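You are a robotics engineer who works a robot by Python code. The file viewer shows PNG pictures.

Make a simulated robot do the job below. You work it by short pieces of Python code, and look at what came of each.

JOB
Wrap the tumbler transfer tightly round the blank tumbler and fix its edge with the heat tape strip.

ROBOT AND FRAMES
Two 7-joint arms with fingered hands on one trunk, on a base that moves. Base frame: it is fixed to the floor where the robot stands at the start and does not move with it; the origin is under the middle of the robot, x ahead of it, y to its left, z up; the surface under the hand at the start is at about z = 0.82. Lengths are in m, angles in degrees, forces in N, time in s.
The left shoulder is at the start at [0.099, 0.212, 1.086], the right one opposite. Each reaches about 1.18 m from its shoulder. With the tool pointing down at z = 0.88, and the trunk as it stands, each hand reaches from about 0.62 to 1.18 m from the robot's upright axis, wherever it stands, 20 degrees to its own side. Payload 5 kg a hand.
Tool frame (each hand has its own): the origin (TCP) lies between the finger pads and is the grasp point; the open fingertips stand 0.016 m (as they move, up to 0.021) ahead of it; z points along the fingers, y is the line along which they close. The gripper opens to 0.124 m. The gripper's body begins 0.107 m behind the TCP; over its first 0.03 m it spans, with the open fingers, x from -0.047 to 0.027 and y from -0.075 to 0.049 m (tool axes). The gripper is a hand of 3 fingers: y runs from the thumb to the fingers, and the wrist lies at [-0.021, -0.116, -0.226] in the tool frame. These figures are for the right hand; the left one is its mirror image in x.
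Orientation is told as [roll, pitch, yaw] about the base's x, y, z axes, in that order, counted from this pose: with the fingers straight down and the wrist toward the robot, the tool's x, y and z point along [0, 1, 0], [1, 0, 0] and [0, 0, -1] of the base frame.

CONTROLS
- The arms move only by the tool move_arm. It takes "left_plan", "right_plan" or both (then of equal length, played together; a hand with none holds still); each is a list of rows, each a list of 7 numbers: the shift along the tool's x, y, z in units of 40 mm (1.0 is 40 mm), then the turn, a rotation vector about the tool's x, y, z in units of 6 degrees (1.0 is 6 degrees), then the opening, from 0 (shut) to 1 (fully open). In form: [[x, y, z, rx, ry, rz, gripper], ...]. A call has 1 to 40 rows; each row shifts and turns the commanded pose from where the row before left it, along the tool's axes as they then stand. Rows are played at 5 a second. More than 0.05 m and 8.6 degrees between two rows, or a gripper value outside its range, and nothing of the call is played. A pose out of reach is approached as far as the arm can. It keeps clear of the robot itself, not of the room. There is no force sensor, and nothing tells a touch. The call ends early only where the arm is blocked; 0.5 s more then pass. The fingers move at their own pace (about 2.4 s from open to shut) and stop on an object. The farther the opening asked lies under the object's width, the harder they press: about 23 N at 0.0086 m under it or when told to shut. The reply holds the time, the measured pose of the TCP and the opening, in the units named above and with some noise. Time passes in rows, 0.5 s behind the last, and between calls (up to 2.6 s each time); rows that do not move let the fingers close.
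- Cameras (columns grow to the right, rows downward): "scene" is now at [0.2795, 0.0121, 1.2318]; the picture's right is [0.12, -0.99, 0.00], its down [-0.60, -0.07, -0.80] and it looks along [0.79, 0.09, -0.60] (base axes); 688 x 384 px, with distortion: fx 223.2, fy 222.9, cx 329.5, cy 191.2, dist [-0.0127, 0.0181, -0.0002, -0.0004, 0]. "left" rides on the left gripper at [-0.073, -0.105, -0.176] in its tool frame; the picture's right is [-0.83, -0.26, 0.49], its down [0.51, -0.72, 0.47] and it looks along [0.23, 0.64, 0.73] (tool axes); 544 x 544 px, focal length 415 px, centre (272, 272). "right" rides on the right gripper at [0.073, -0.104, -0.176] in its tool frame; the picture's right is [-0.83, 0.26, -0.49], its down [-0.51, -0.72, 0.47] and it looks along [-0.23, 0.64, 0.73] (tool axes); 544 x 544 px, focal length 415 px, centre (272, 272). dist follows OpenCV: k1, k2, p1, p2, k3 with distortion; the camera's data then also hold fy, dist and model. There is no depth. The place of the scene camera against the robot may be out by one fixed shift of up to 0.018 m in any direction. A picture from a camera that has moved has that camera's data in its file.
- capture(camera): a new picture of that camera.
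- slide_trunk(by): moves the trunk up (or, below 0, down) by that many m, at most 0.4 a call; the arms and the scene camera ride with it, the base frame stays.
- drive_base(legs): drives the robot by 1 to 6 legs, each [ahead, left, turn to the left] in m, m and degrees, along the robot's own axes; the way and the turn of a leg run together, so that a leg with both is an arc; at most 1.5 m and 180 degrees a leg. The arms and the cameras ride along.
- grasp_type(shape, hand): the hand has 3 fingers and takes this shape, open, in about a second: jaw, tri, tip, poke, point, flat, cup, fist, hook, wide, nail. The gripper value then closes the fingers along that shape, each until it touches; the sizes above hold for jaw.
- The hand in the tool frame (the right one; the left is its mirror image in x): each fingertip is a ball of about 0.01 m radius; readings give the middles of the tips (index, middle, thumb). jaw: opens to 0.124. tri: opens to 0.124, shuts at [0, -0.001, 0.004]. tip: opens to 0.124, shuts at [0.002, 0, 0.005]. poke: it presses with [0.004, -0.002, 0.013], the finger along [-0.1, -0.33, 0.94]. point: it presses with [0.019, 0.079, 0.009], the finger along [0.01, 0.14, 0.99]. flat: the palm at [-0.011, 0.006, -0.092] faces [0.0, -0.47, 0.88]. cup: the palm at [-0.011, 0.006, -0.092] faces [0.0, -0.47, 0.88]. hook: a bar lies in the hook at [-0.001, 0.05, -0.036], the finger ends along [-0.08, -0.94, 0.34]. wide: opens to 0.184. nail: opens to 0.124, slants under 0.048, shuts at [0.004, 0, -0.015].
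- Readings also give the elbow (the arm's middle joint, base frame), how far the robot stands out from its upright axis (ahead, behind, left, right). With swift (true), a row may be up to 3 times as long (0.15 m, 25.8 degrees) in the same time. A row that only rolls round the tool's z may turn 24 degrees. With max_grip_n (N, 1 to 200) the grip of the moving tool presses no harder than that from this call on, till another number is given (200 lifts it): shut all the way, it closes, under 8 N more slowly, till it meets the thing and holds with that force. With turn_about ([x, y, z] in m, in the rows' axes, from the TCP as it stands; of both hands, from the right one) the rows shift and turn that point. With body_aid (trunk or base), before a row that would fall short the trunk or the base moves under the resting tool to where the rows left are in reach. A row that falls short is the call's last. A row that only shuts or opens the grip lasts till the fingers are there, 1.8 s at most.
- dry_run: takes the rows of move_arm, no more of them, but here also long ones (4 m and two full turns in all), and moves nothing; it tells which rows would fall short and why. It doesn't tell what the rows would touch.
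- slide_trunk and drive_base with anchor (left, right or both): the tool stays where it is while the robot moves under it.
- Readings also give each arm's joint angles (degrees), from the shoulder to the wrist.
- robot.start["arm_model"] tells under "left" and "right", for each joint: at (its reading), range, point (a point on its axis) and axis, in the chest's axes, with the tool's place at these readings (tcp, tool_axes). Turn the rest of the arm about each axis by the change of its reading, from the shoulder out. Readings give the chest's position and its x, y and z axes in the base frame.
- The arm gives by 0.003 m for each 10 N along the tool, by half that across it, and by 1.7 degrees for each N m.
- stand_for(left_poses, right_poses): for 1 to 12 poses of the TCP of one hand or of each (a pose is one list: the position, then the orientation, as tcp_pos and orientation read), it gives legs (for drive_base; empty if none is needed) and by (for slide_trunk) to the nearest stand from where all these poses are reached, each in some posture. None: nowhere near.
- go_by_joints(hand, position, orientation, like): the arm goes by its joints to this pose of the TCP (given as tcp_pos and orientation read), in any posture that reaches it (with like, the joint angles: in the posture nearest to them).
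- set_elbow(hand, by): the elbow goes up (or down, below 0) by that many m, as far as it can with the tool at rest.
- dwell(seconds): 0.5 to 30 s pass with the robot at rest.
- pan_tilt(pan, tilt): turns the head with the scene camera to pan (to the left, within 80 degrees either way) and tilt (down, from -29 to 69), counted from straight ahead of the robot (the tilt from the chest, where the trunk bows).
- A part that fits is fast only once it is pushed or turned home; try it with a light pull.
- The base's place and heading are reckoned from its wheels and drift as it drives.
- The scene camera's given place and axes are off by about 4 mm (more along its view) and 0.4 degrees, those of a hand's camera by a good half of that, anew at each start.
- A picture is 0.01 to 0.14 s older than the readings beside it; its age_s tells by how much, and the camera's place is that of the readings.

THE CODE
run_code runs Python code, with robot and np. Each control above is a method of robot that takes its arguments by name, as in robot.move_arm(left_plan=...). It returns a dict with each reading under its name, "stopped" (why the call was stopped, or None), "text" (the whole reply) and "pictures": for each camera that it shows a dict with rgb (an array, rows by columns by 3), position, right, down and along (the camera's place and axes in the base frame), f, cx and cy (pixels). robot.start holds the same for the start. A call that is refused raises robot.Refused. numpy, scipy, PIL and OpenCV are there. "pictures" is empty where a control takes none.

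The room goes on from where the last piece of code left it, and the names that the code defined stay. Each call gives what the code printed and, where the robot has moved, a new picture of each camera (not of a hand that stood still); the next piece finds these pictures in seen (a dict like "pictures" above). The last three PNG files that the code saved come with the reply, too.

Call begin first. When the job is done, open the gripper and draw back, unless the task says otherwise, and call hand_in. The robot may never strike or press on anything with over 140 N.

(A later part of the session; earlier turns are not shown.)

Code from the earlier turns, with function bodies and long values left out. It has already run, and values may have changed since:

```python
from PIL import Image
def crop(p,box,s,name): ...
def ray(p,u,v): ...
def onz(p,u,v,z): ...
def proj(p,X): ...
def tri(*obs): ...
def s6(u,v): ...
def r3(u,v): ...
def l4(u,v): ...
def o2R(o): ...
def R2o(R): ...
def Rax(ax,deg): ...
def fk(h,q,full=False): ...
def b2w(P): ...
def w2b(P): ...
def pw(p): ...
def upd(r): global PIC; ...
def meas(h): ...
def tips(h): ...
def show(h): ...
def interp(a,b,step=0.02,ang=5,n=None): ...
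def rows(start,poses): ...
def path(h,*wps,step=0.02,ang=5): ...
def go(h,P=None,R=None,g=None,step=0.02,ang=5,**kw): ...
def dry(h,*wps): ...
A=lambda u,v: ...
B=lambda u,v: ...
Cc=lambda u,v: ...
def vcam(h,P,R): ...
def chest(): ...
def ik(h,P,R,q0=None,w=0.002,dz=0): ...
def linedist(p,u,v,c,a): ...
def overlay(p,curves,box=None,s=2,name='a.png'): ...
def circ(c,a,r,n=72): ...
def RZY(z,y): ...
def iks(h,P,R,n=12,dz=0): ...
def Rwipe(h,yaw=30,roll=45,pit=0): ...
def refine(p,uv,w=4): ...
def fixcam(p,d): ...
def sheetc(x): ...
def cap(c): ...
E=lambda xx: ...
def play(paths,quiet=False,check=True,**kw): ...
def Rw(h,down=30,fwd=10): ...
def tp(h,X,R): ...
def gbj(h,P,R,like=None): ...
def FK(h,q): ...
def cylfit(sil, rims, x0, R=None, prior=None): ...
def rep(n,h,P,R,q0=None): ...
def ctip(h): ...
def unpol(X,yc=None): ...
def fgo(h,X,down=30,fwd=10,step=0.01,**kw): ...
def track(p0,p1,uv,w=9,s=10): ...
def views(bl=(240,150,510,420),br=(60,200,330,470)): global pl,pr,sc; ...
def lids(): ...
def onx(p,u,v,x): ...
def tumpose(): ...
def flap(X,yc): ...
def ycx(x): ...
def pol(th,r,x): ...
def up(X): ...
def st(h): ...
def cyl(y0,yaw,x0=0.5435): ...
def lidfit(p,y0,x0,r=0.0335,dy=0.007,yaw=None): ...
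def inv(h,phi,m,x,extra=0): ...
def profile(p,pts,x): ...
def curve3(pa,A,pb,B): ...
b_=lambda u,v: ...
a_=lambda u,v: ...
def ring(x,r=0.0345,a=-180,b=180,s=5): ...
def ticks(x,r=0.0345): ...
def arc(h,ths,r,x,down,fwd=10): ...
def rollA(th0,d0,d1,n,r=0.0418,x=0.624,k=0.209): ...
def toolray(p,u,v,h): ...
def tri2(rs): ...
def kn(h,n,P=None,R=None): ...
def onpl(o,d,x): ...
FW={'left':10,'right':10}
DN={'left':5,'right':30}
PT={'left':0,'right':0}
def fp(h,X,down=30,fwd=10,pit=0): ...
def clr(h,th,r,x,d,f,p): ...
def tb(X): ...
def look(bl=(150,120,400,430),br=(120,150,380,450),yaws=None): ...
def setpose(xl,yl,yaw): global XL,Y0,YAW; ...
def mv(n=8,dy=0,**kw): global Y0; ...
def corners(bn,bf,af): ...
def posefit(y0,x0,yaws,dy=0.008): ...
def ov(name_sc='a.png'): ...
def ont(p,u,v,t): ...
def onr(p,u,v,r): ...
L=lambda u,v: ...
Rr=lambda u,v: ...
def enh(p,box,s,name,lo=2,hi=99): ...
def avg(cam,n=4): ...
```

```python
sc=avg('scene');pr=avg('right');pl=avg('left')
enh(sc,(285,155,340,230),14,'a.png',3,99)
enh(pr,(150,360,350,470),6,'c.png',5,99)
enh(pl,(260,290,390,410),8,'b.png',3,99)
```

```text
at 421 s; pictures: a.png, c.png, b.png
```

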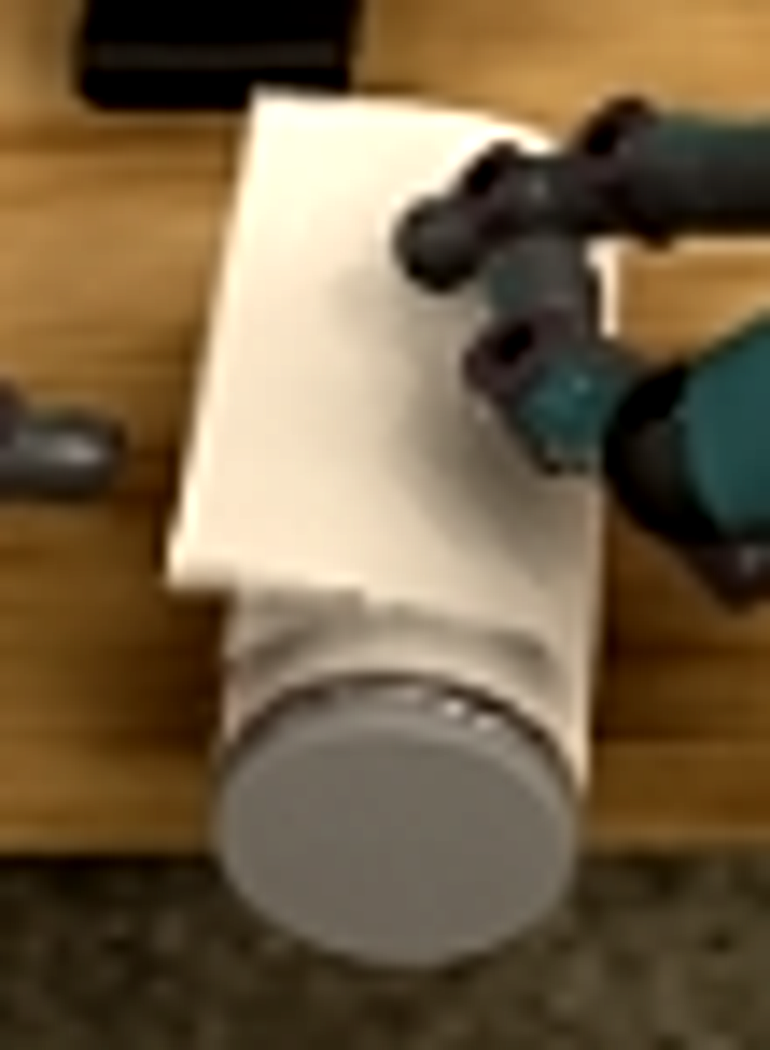

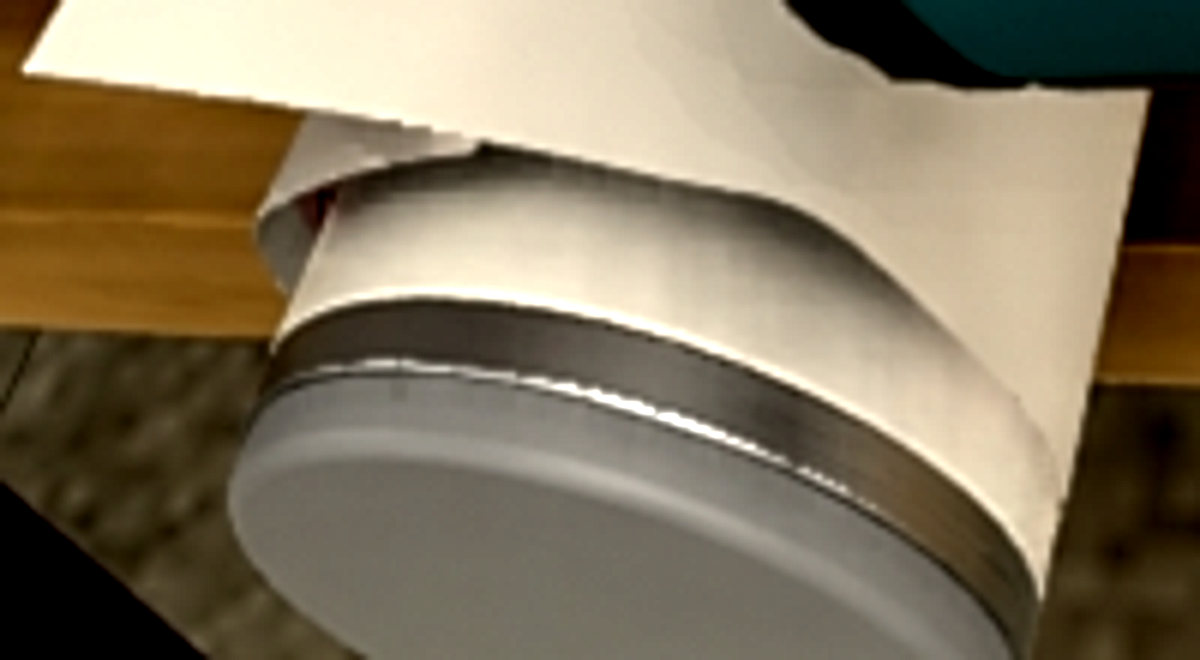

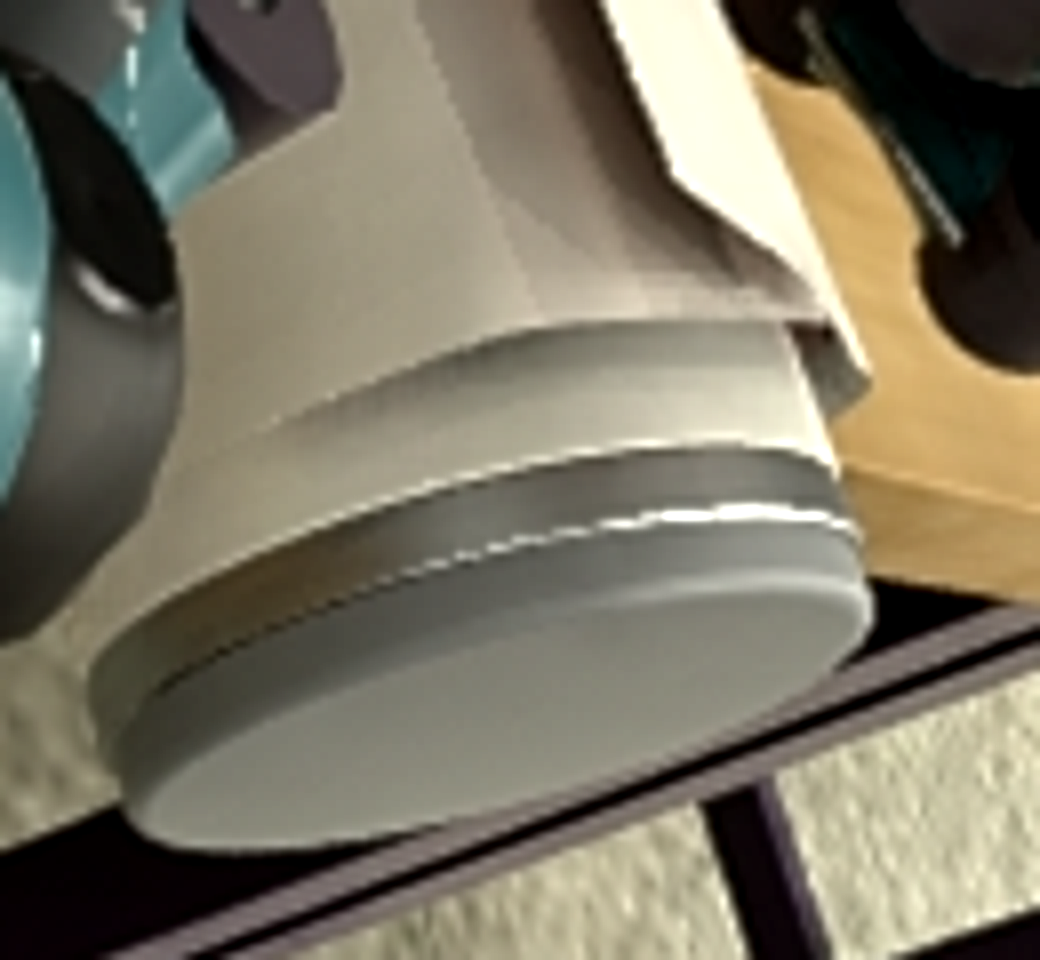

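```python
o=posefit(0.125,0.531,np.arange(-8,3,1.))
A=tri((pr,150+478/6,360+152/6),(pl,260+828/8,290+322/8),(sc,285+365/14,155+612/14))
Bn=tri((pr,150+22/6,360+70/6),(pl,260+672/8,290+180/8),(sc,285+168/14,155+578/14))
Bf=tri((pr,60+680/3.5,100+358/3.5),(pl,170+348/3.5,70+222/3.5),(sc,285+255/14,155+90/14))
print(A,Bn,Bf)
d=Bf[0]-Bn[0];print(np.degrees(np.arctan2(d[1],d[0])),np.linalg.norm(d))
```

```text
L (0.176, 0.5345, 0.1214, np.float64(-3.0)) R (0.137, 0.5305, 0.125, np.float64(-2.0))
(array([0.5534, 0.1281, 0.8945]), [0.003, 0.0024, 0.0027]) (array([0.5554, 0.1663, 0.9023]), [0.0012, 0.0022, 0.0015]) (array([0.7158, 0.1633, 0.8931]), [0.0024, 0.001, 0.0015])
-1.0407181192830455 0.16074686654550852
at 421 s; pictures: none, as the robot has not moved
```

```python
setpose(0.5325,0.1235,-2.3)
w1=fp('left',np.array([0.56,0.205,0.875]),10,-5,8)
w2=fp('left',np.array([0.495,0.19,0.865]),10,20,4)
w3=fp('left',np.array([0.505,0.1245,0.855]),10,35,0)
p=path('left',w1,w2,w3);print(len(p))
play({'left':p},quiet=True);DN['left'],FW['left'],PT['left']=10,35,0
look((150,70,440,470),(60,100,400,540))
```

```text
14
left cmd (27.6, 0.0002, 0.505) meas (173.6, 0.0017, 0.5064) tip [-0.0186, 0.0782, -0.0005] q4,6 137.1 75.9
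right cmd (-4.8, 0.0408, 0.656) meas (-4.0, 0.042, 0.6567) tip [0.019, 0.0782, 0.0004] q4,6 124.4 -53.8
L lid was 0.1235 now score,x,y,yaw (0.118, 0.5395, 0.1277, -0.2999999999999998)
R lid was 0.1235 now score,x,y,yaw (0.116, 0.5305, 0.1261, -2.3)
at 425 s; pictures: scene, left, a.png, b.png, c.png
```

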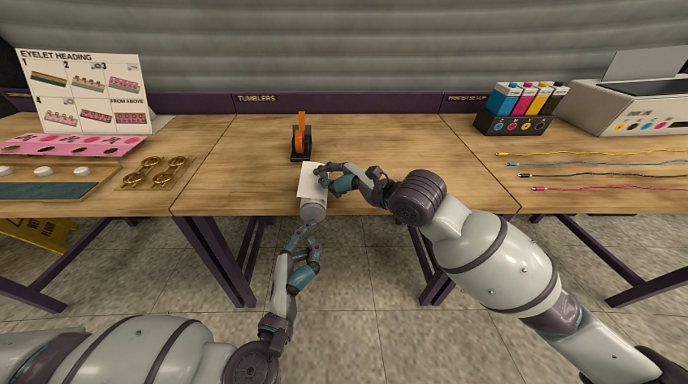

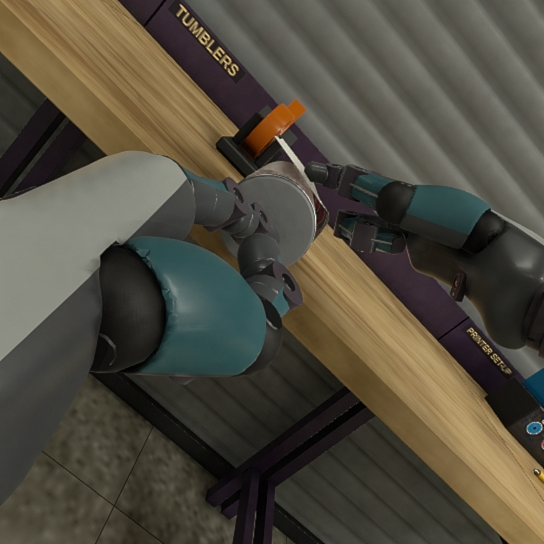

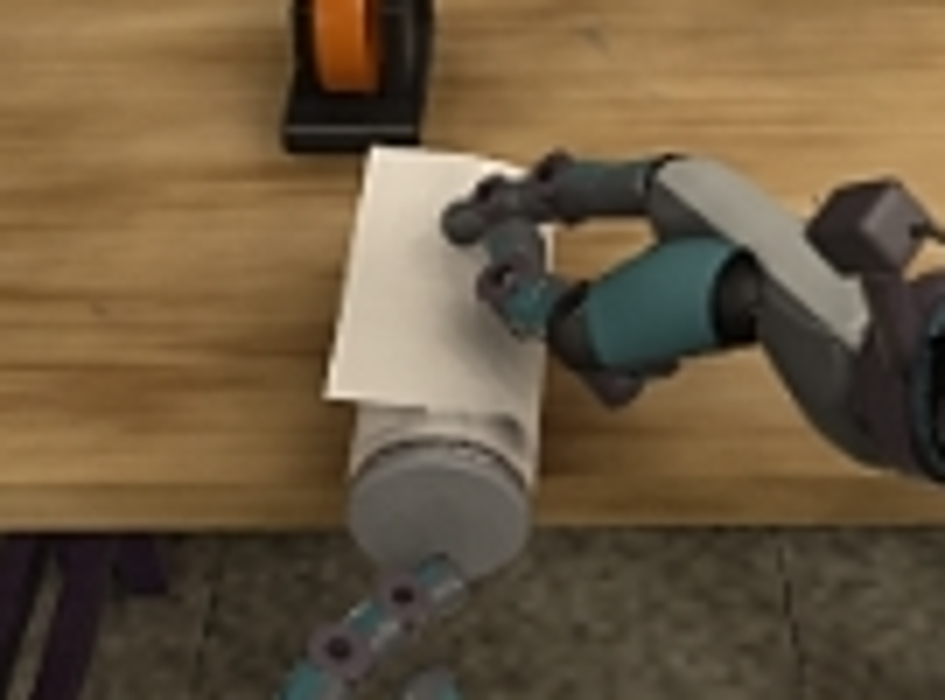

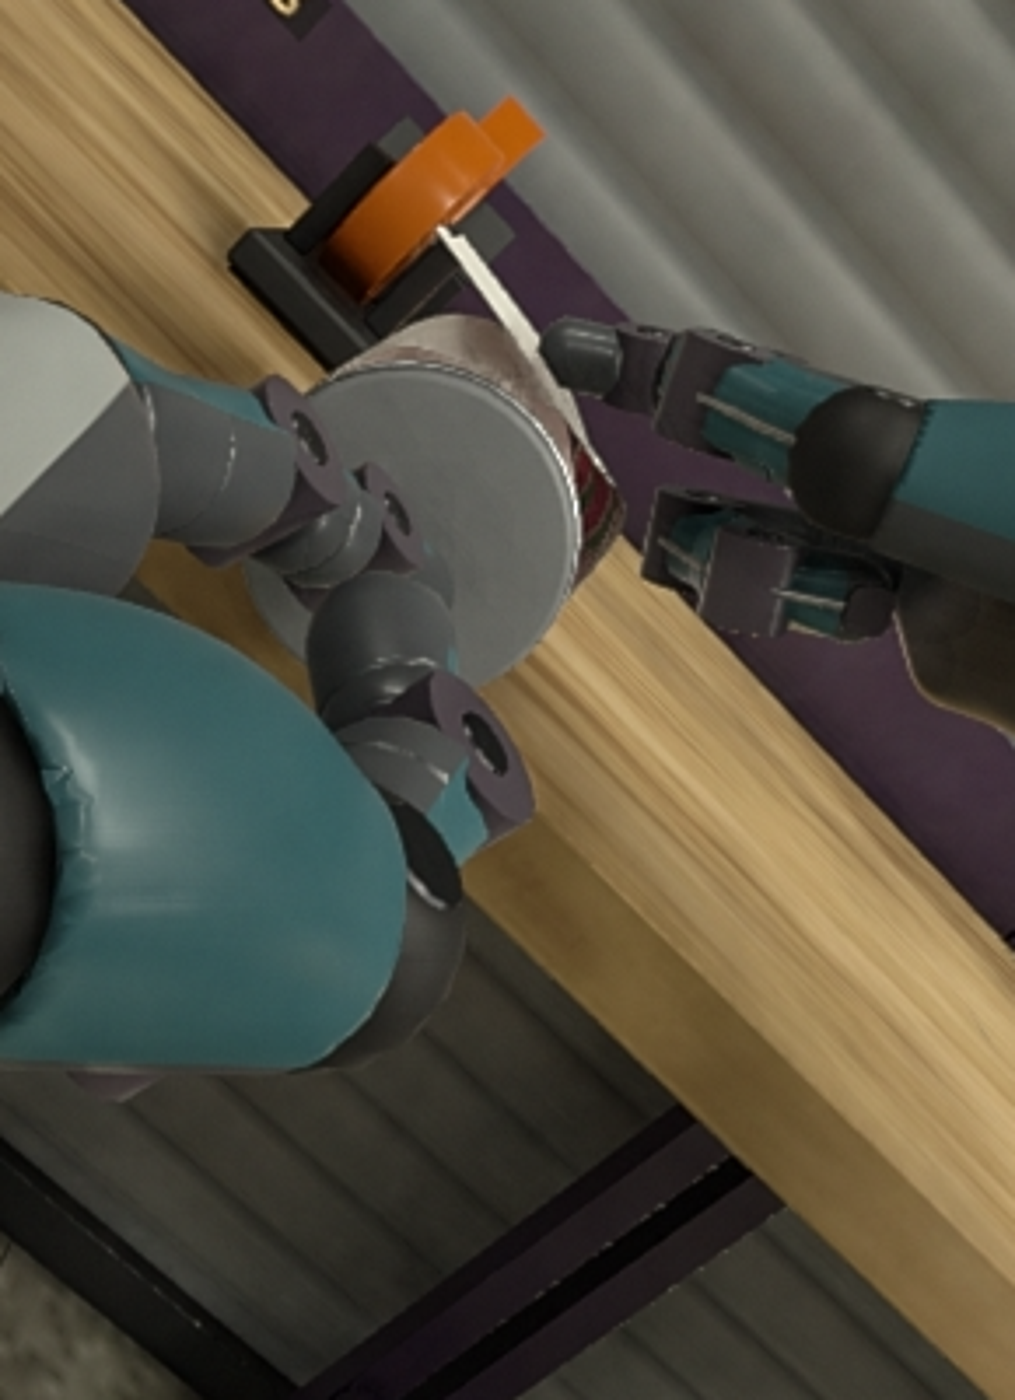

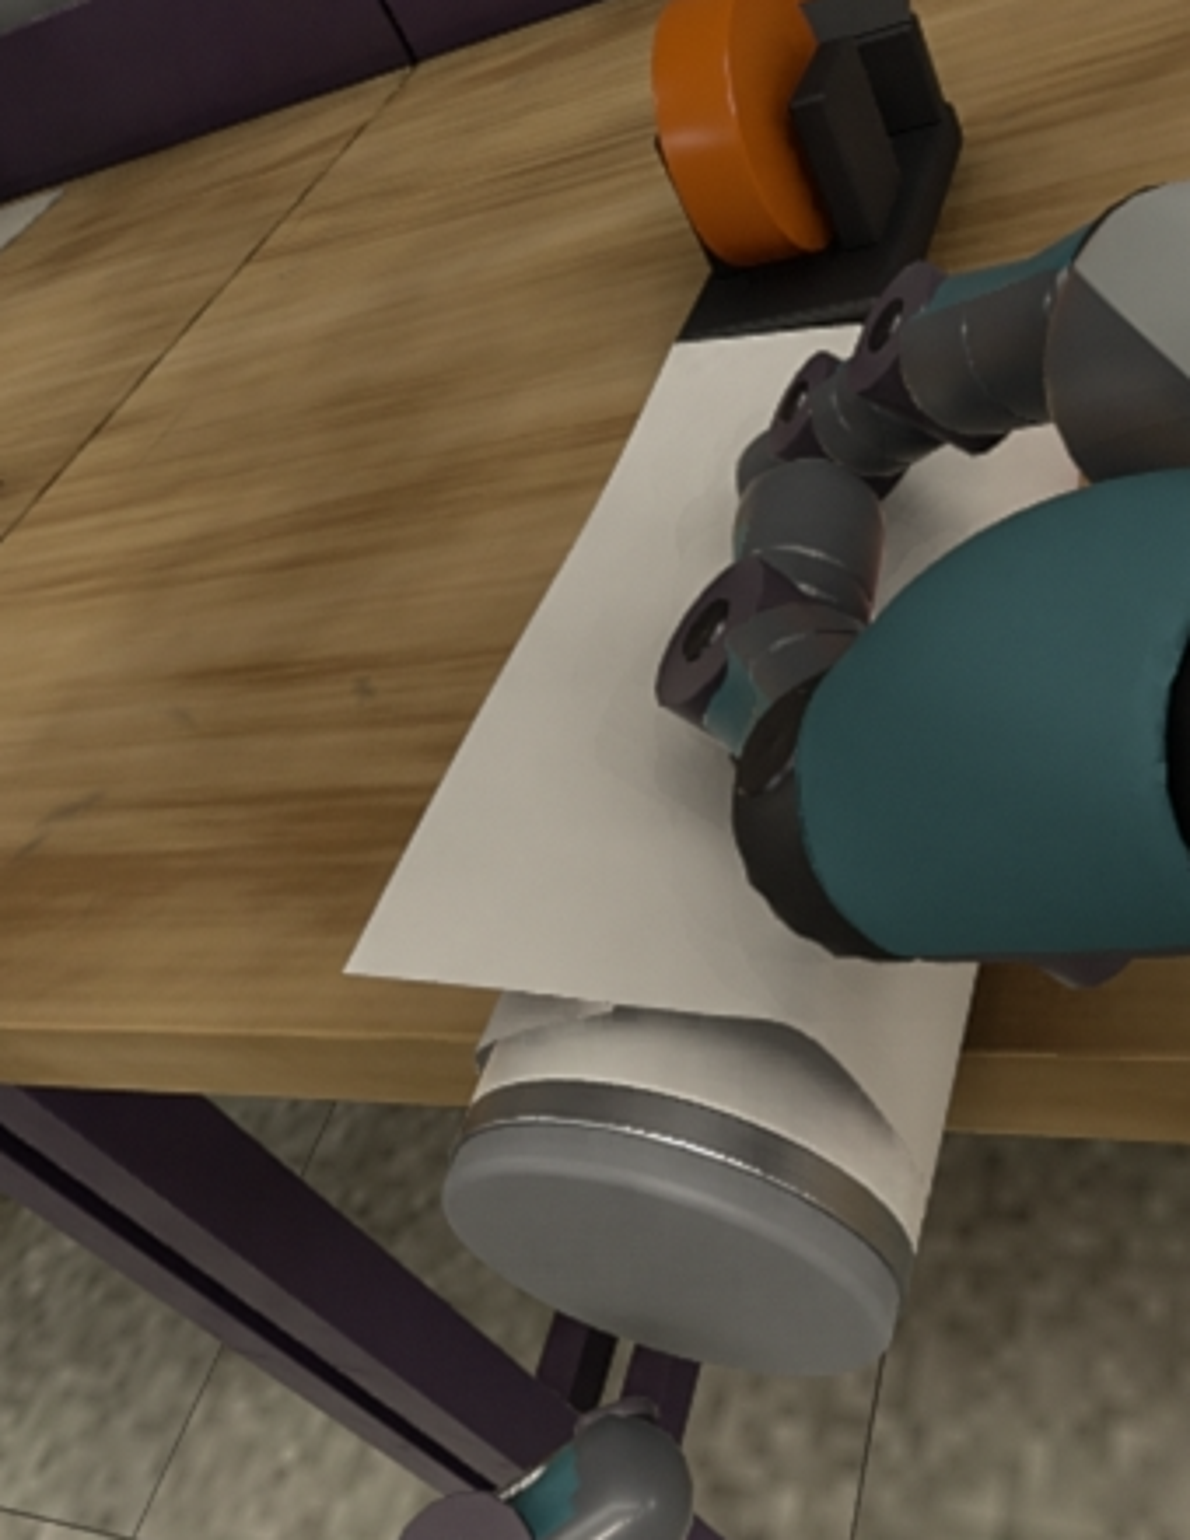

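```python
p0=cap('right');q0=cap('left')
r=robot.dwell(seconds=4)
pr=avg('right',3);pl=avg('left',3);sc=avg('scene',3)
def side(ps,box,s,name):
    ims=[Image.fromarray(p['rgb']).crop(box) for p in ps];w,h=ims[0].size
    o=Image.new('RGB',(int(w*s)*len(ims),int(h*s)))
    for i,im in enumerate(ims): o.paste(im.resize((int(w*s),int(h*s)),Image.BICUBIC),(i*int(w*s),0))
    o.save(name)
side([p0,pr],(140,170,370,510),3,'a.png');side([q0,pl],(210,120,350,280),5,'b.png')
print(lidfit(pr,0.125,0.535,dy=0.008))
```

```text
(0.531, 0.1266, 0.117)
at 430 s; pictures: scene, a.png, b.png
```

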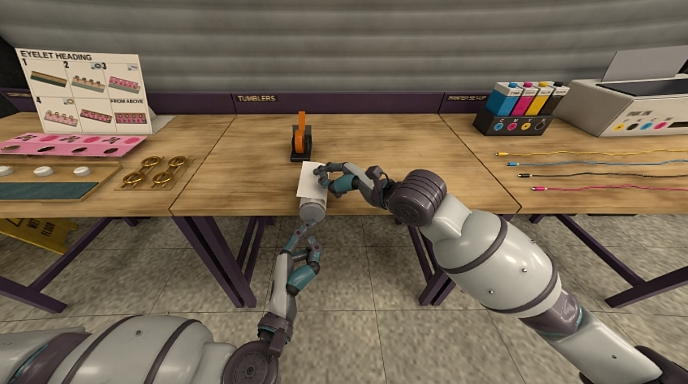

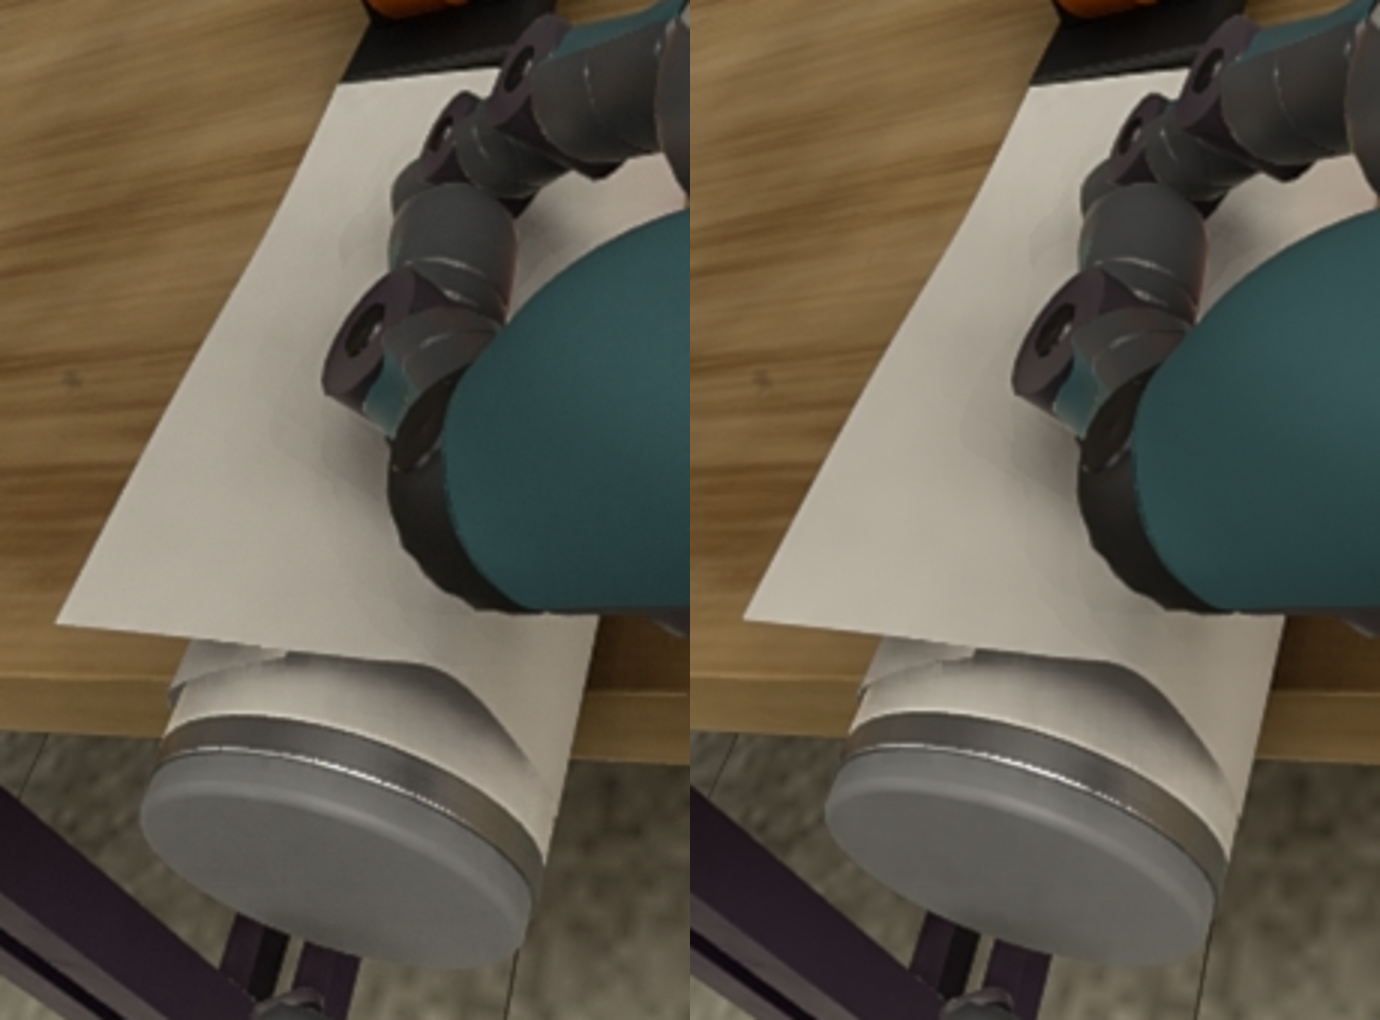

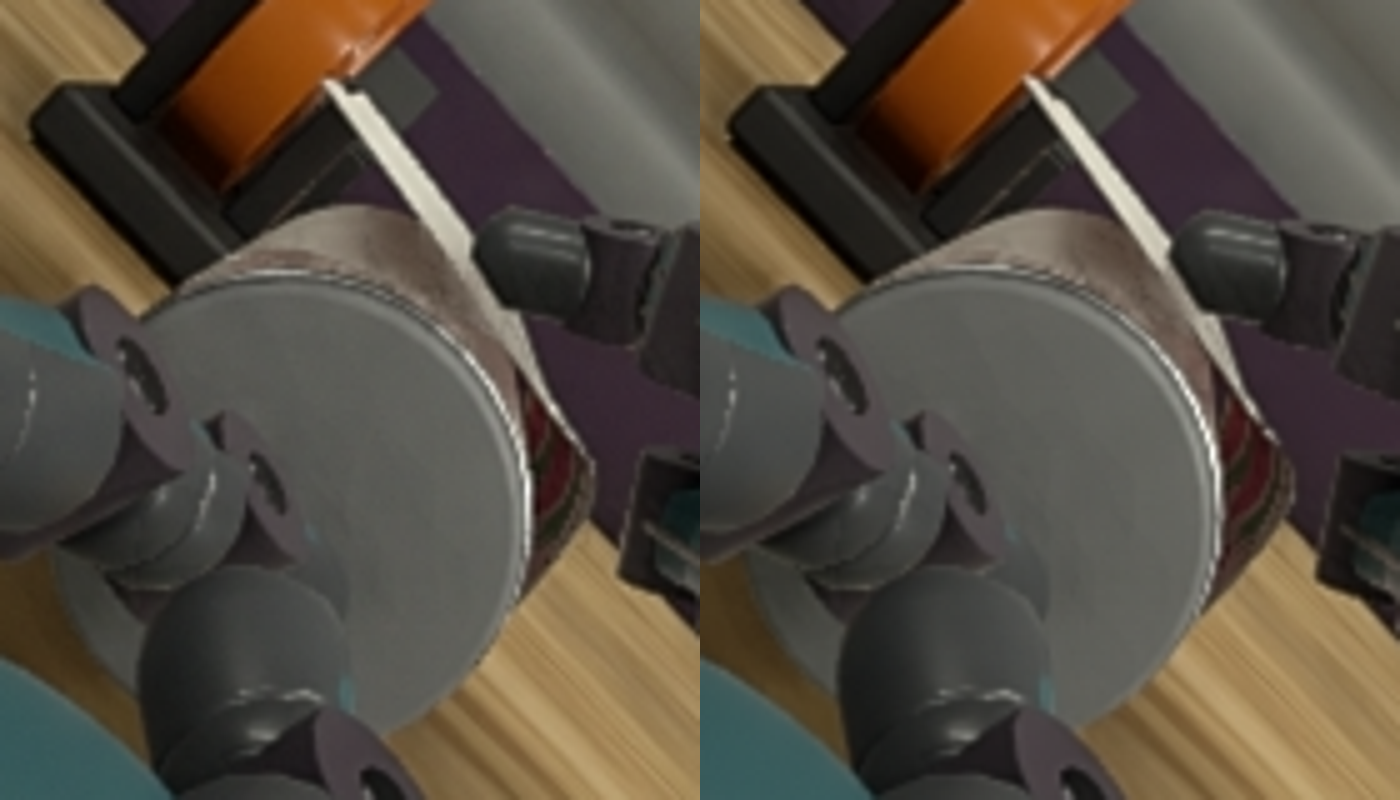

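```python
print(lidfit(pr,0.126,0.539,dy=0.004,yaw=-3.5))
X=tri((pr,140+55/3,170+620/3),(sc,250+326/7,140+395/7));print('Bn',X)
def tipmove(h,X,n=6,d=None,f=None,p=None,**kw):
    a=ctip(h);d0,f0,p0=DN[h],FW[h],PT[h];d=d0 if d is None else d;f=f0 if f is None else f;p=p0 if p is None else p
    ps=[fp(h,a+(np.array(X)-a)*s,d0+(d-d0)*s,f0+(f-f0)*s,p0+(p-p0)*s) for s in np.linspace(0,1,n+1)[1:]]
    play({h:ps},quiet=True);DN[h],FW[h],PT[h]=d,f,p
tipmove('left',[0.522,0.1265,0.855],4)
tipmove('left',[0.535,0.126,0.855],8)
setpose(0.544,0.126,-3)
look((150,70,440,470),(60,100,400,540))
```

```text
(0.544, 0.1264, 0.074)
Bn (array([0.5542, 0.1662, 0.8987]), [0.0006, 0.0006])
left cmd (67.0, 0.0005, 0.535) meas (-67.8, 0.0009, 0.5353) tip [-0.0202, 0.0774, 0.0006] q4,6 134.7 73.6
right cmd (-2.6, 0.0407, 0.656) meas (-1.9, 0.0423, 0.657) tip [0.0196, 0.0778, 0.0003] q4,6 124.4 -53.8
L lid was 0.126 now score,x,y,yaw (0.127, 0.551, 0.1294, -3)
R lid was 0.126 now score,x,y,yaw (0.107, 0.5445, 0.1266, -1)
at 434 s; pictures: scene, left, a.png, b.png, c.png
```

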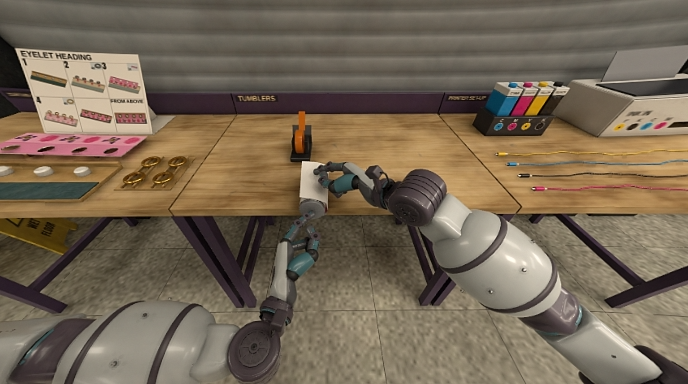

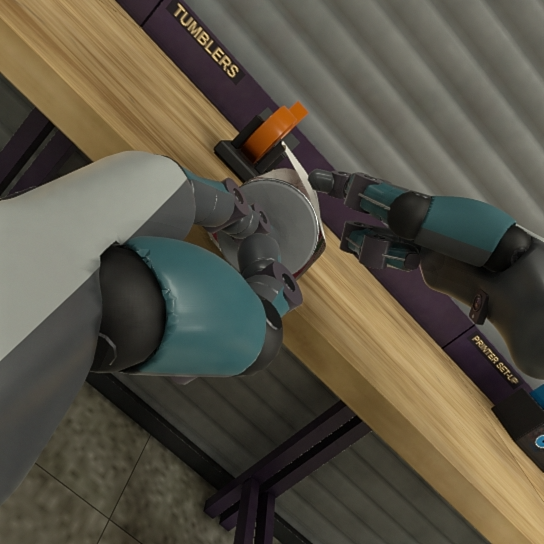

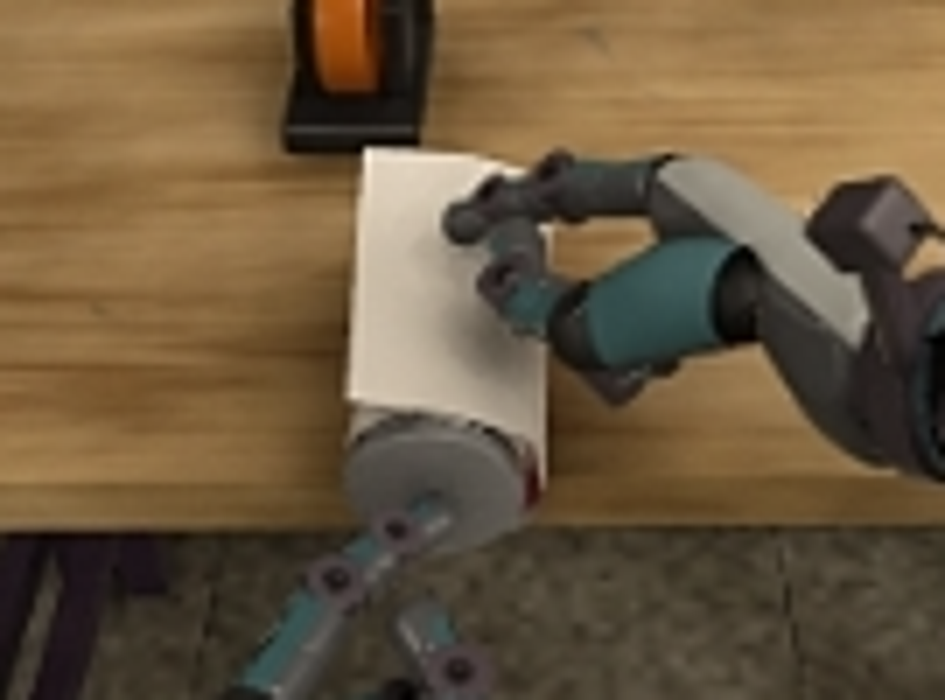

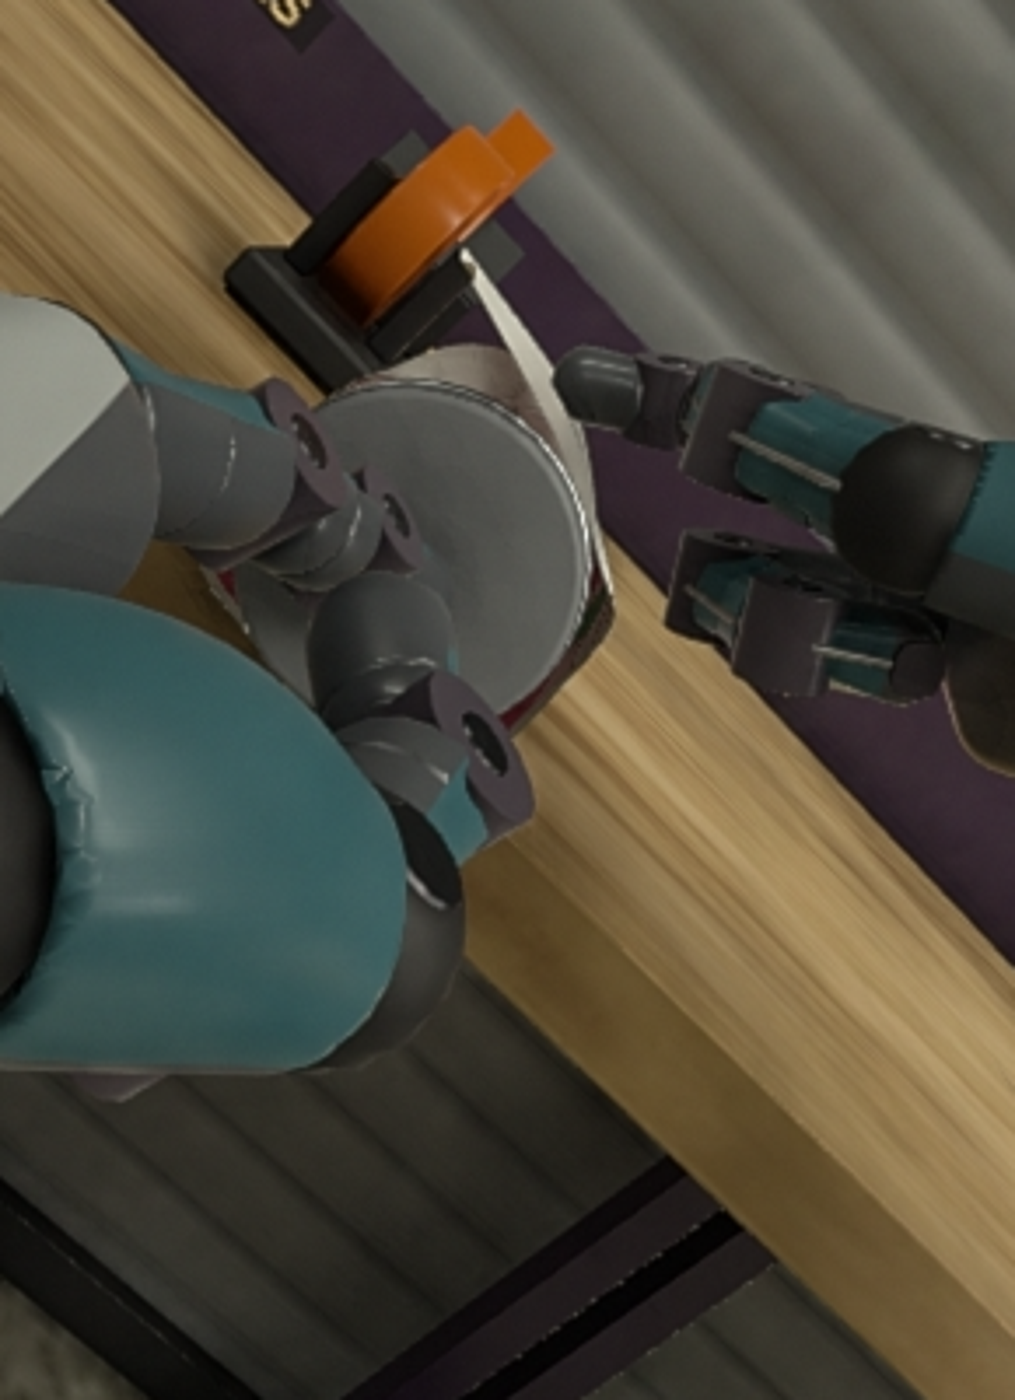

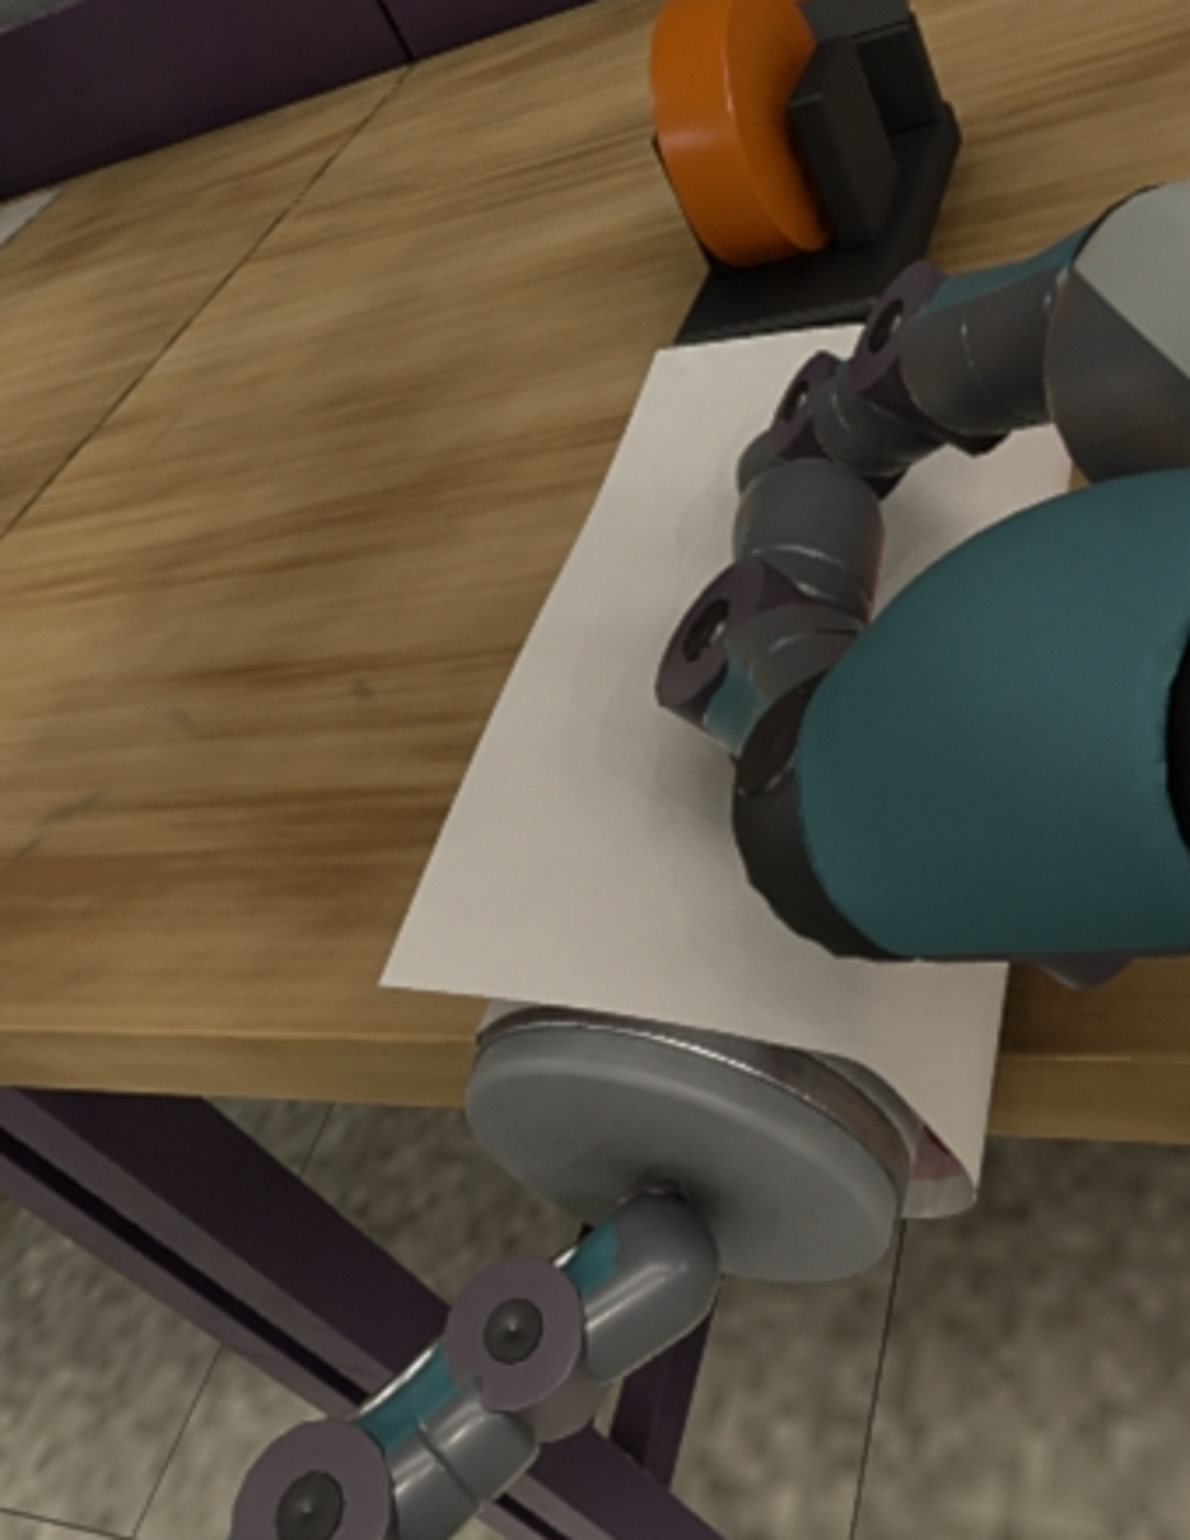

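```python
tipmove('left',[0.505,0.135,0.858],5)
setpose(0.5455,0.127,-2)
cl=np.array([-0.073,-0.105,-0.176]);ca=np.array([0.23,0.64,0.73]);cr=np.array([-0.83,-0.26,0.49]);cd=np.array([0.51,-0.72,0.47])
T=np.array([0.714,0.12,0.865])
for d,f,p in [(20,-50,0),(20,-70,0),(10,-60,20),(30,-60,-20),(20,-60,40)]:
  R=Rax([0,1,0],p)@Rw('left',d,f)
  for off in [(0.25,0.0),(0.3,0.25)]:
    v=R@(ca+off[0]*cr+off[1]*cd);v/=np.linalg.norm(v);C=T-0.27*v;P=C-R@cl
    print(d,f,p,off,'cam',C.round(3),'tcp',P.round(3),'tip',(P+R@[-0.019,0.078,0]).round(3),'wrist',(P+R@[0.021,-0.116,-0.226]).round(3))
```

```text
20 -50 0 (0.25, 0.0) cam [0.788 0.362 0.959] tcp [0.721 0.205 0.824] tip [0.771 0.142 0.822] wrist [0.82  0.432 0.885]
20 -50 0 (0.3, 0.25) cam [0.844 0.331 0.971] tcp [0.777 0.175 0.836] tip [0.827 0.112 0.834] wrist [0.875 0.402 0.897]
20 -70 0 (0.25, 0.0) cam [0.873 0.323 0.945] tcp [0.743 0.199 0.822] tip [0.77  0.124 0.815] wrist [0.916 0.381 0.866]
20 -70 0 (0.3, 0.25) cam [0.917 0.276 0.951] tcp [0.787 0.152 0.828] tip [0.814 0.077 0.821] wrist [0.96  0.334 0.872]
10 -60 20 (0.25, 0.0) cam [0.842 0.358 0.87 ] tcp [0.712 0.194 0.807] tip [0.752 0.125 0.8  ] wrist [0.848 0.408 0.775]
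10 -60 20 (0.3, 0.25) cam [0.894 0.321 0.867] tcp [0.765 0.157 0.804] tip [0.804 0.088 0.797] wrist [0.9   0.371 0.772]
30 -60 -20 (0.25, 0.0) cam [0.782 0.327 1.024] tcp [0.74  0.209 0.847] tip [0.783 0.141 0.844] wrist [0.839 0.404 0.977]
30 -60 -20 (0.3, 0.25) cam [0.829 0.287 1.043] tcp [0.787 0.169 0.866] tip [0.83  0.101 0.863] wrist [0.886 0.364 0.996]
20 -60 40 (0.25, 0.0) cam [0.862 0.346 0.857] tcp [0.702 0.203 0.822] tip [0.728 0.133 0.792] wrist [0.841 0.411 0.774]
20 -60 40 (0.3, 0.25) cam [0.906 0.307 0.831] tcp [0.746 0.164 0.796] tip [0.772 0.094 0.766] wrist [0.886 0.371 0.748]
at 437 s; pictures: scene, left
```

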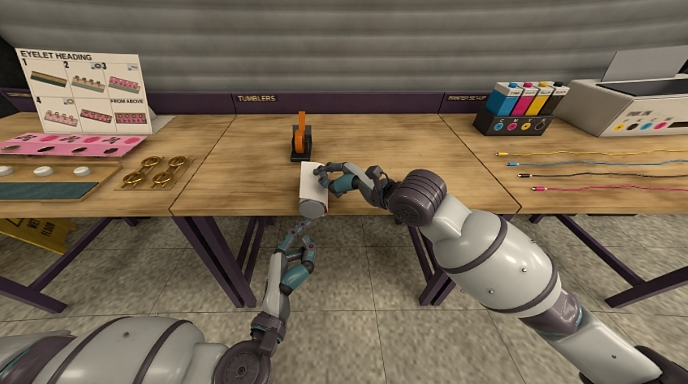

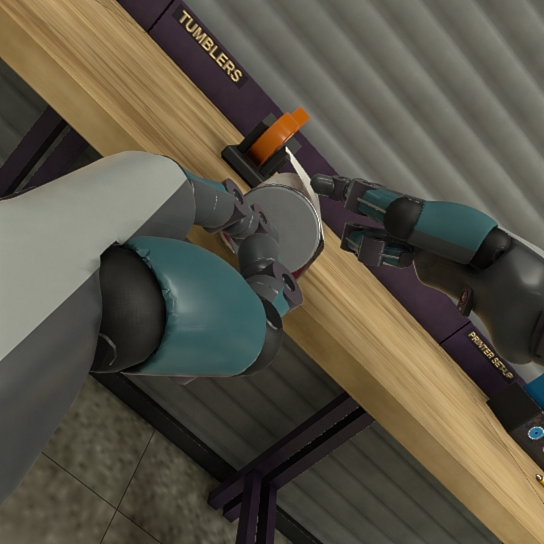

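```python
w1=fp('left',np.array([0.50,0.19,0.90]),15,20,0)
w2=fp('left',np.array([0.58,0.20,0.94]),30,5,0)
w3=fp('left',pol(-18,0.065,0.691),36,0,0)
clr('left',-18,0.042,0.691,36,0,0)
p=path('left',w1,w2,w3);print(len(p))
play({'left':p},quiet=True);DN['left'],FW['left'],PT['left']=36,0,0
look((150,120,440,544),(60,100,400,520))
```

```text
left (-18, 0.691, 36, 0, 0) ['PIP th -62.4 r 0.0725 t 0.0999 z0.888', 'thumb th -30.1 r 0.0715 t 0.1045 z0.917']
17
left cmd (-18.0, 0.065, 0.691) meas (-19.4, 0.0659, 0.6942) tip [-0.0182, 0.0786, 0.0007] q4,6 119.5 14.1
right cmd (1.6, 0.0407, 0.656) meas (6.0, 0.0416, 0.6555) tip [0.0173, 0.0773, -0.0014] q4,6 124.4 -53.7
L lid was 0.127 now score,x,y,yaw (0.139, 0.5475, 0.1292, -2)
R lid was 0.127 now score,x,y,yaw (0.183, 0.5455, 0.1276, 0)
at 442 s; pictures: scene, left, a.png, b.png, c.png
```

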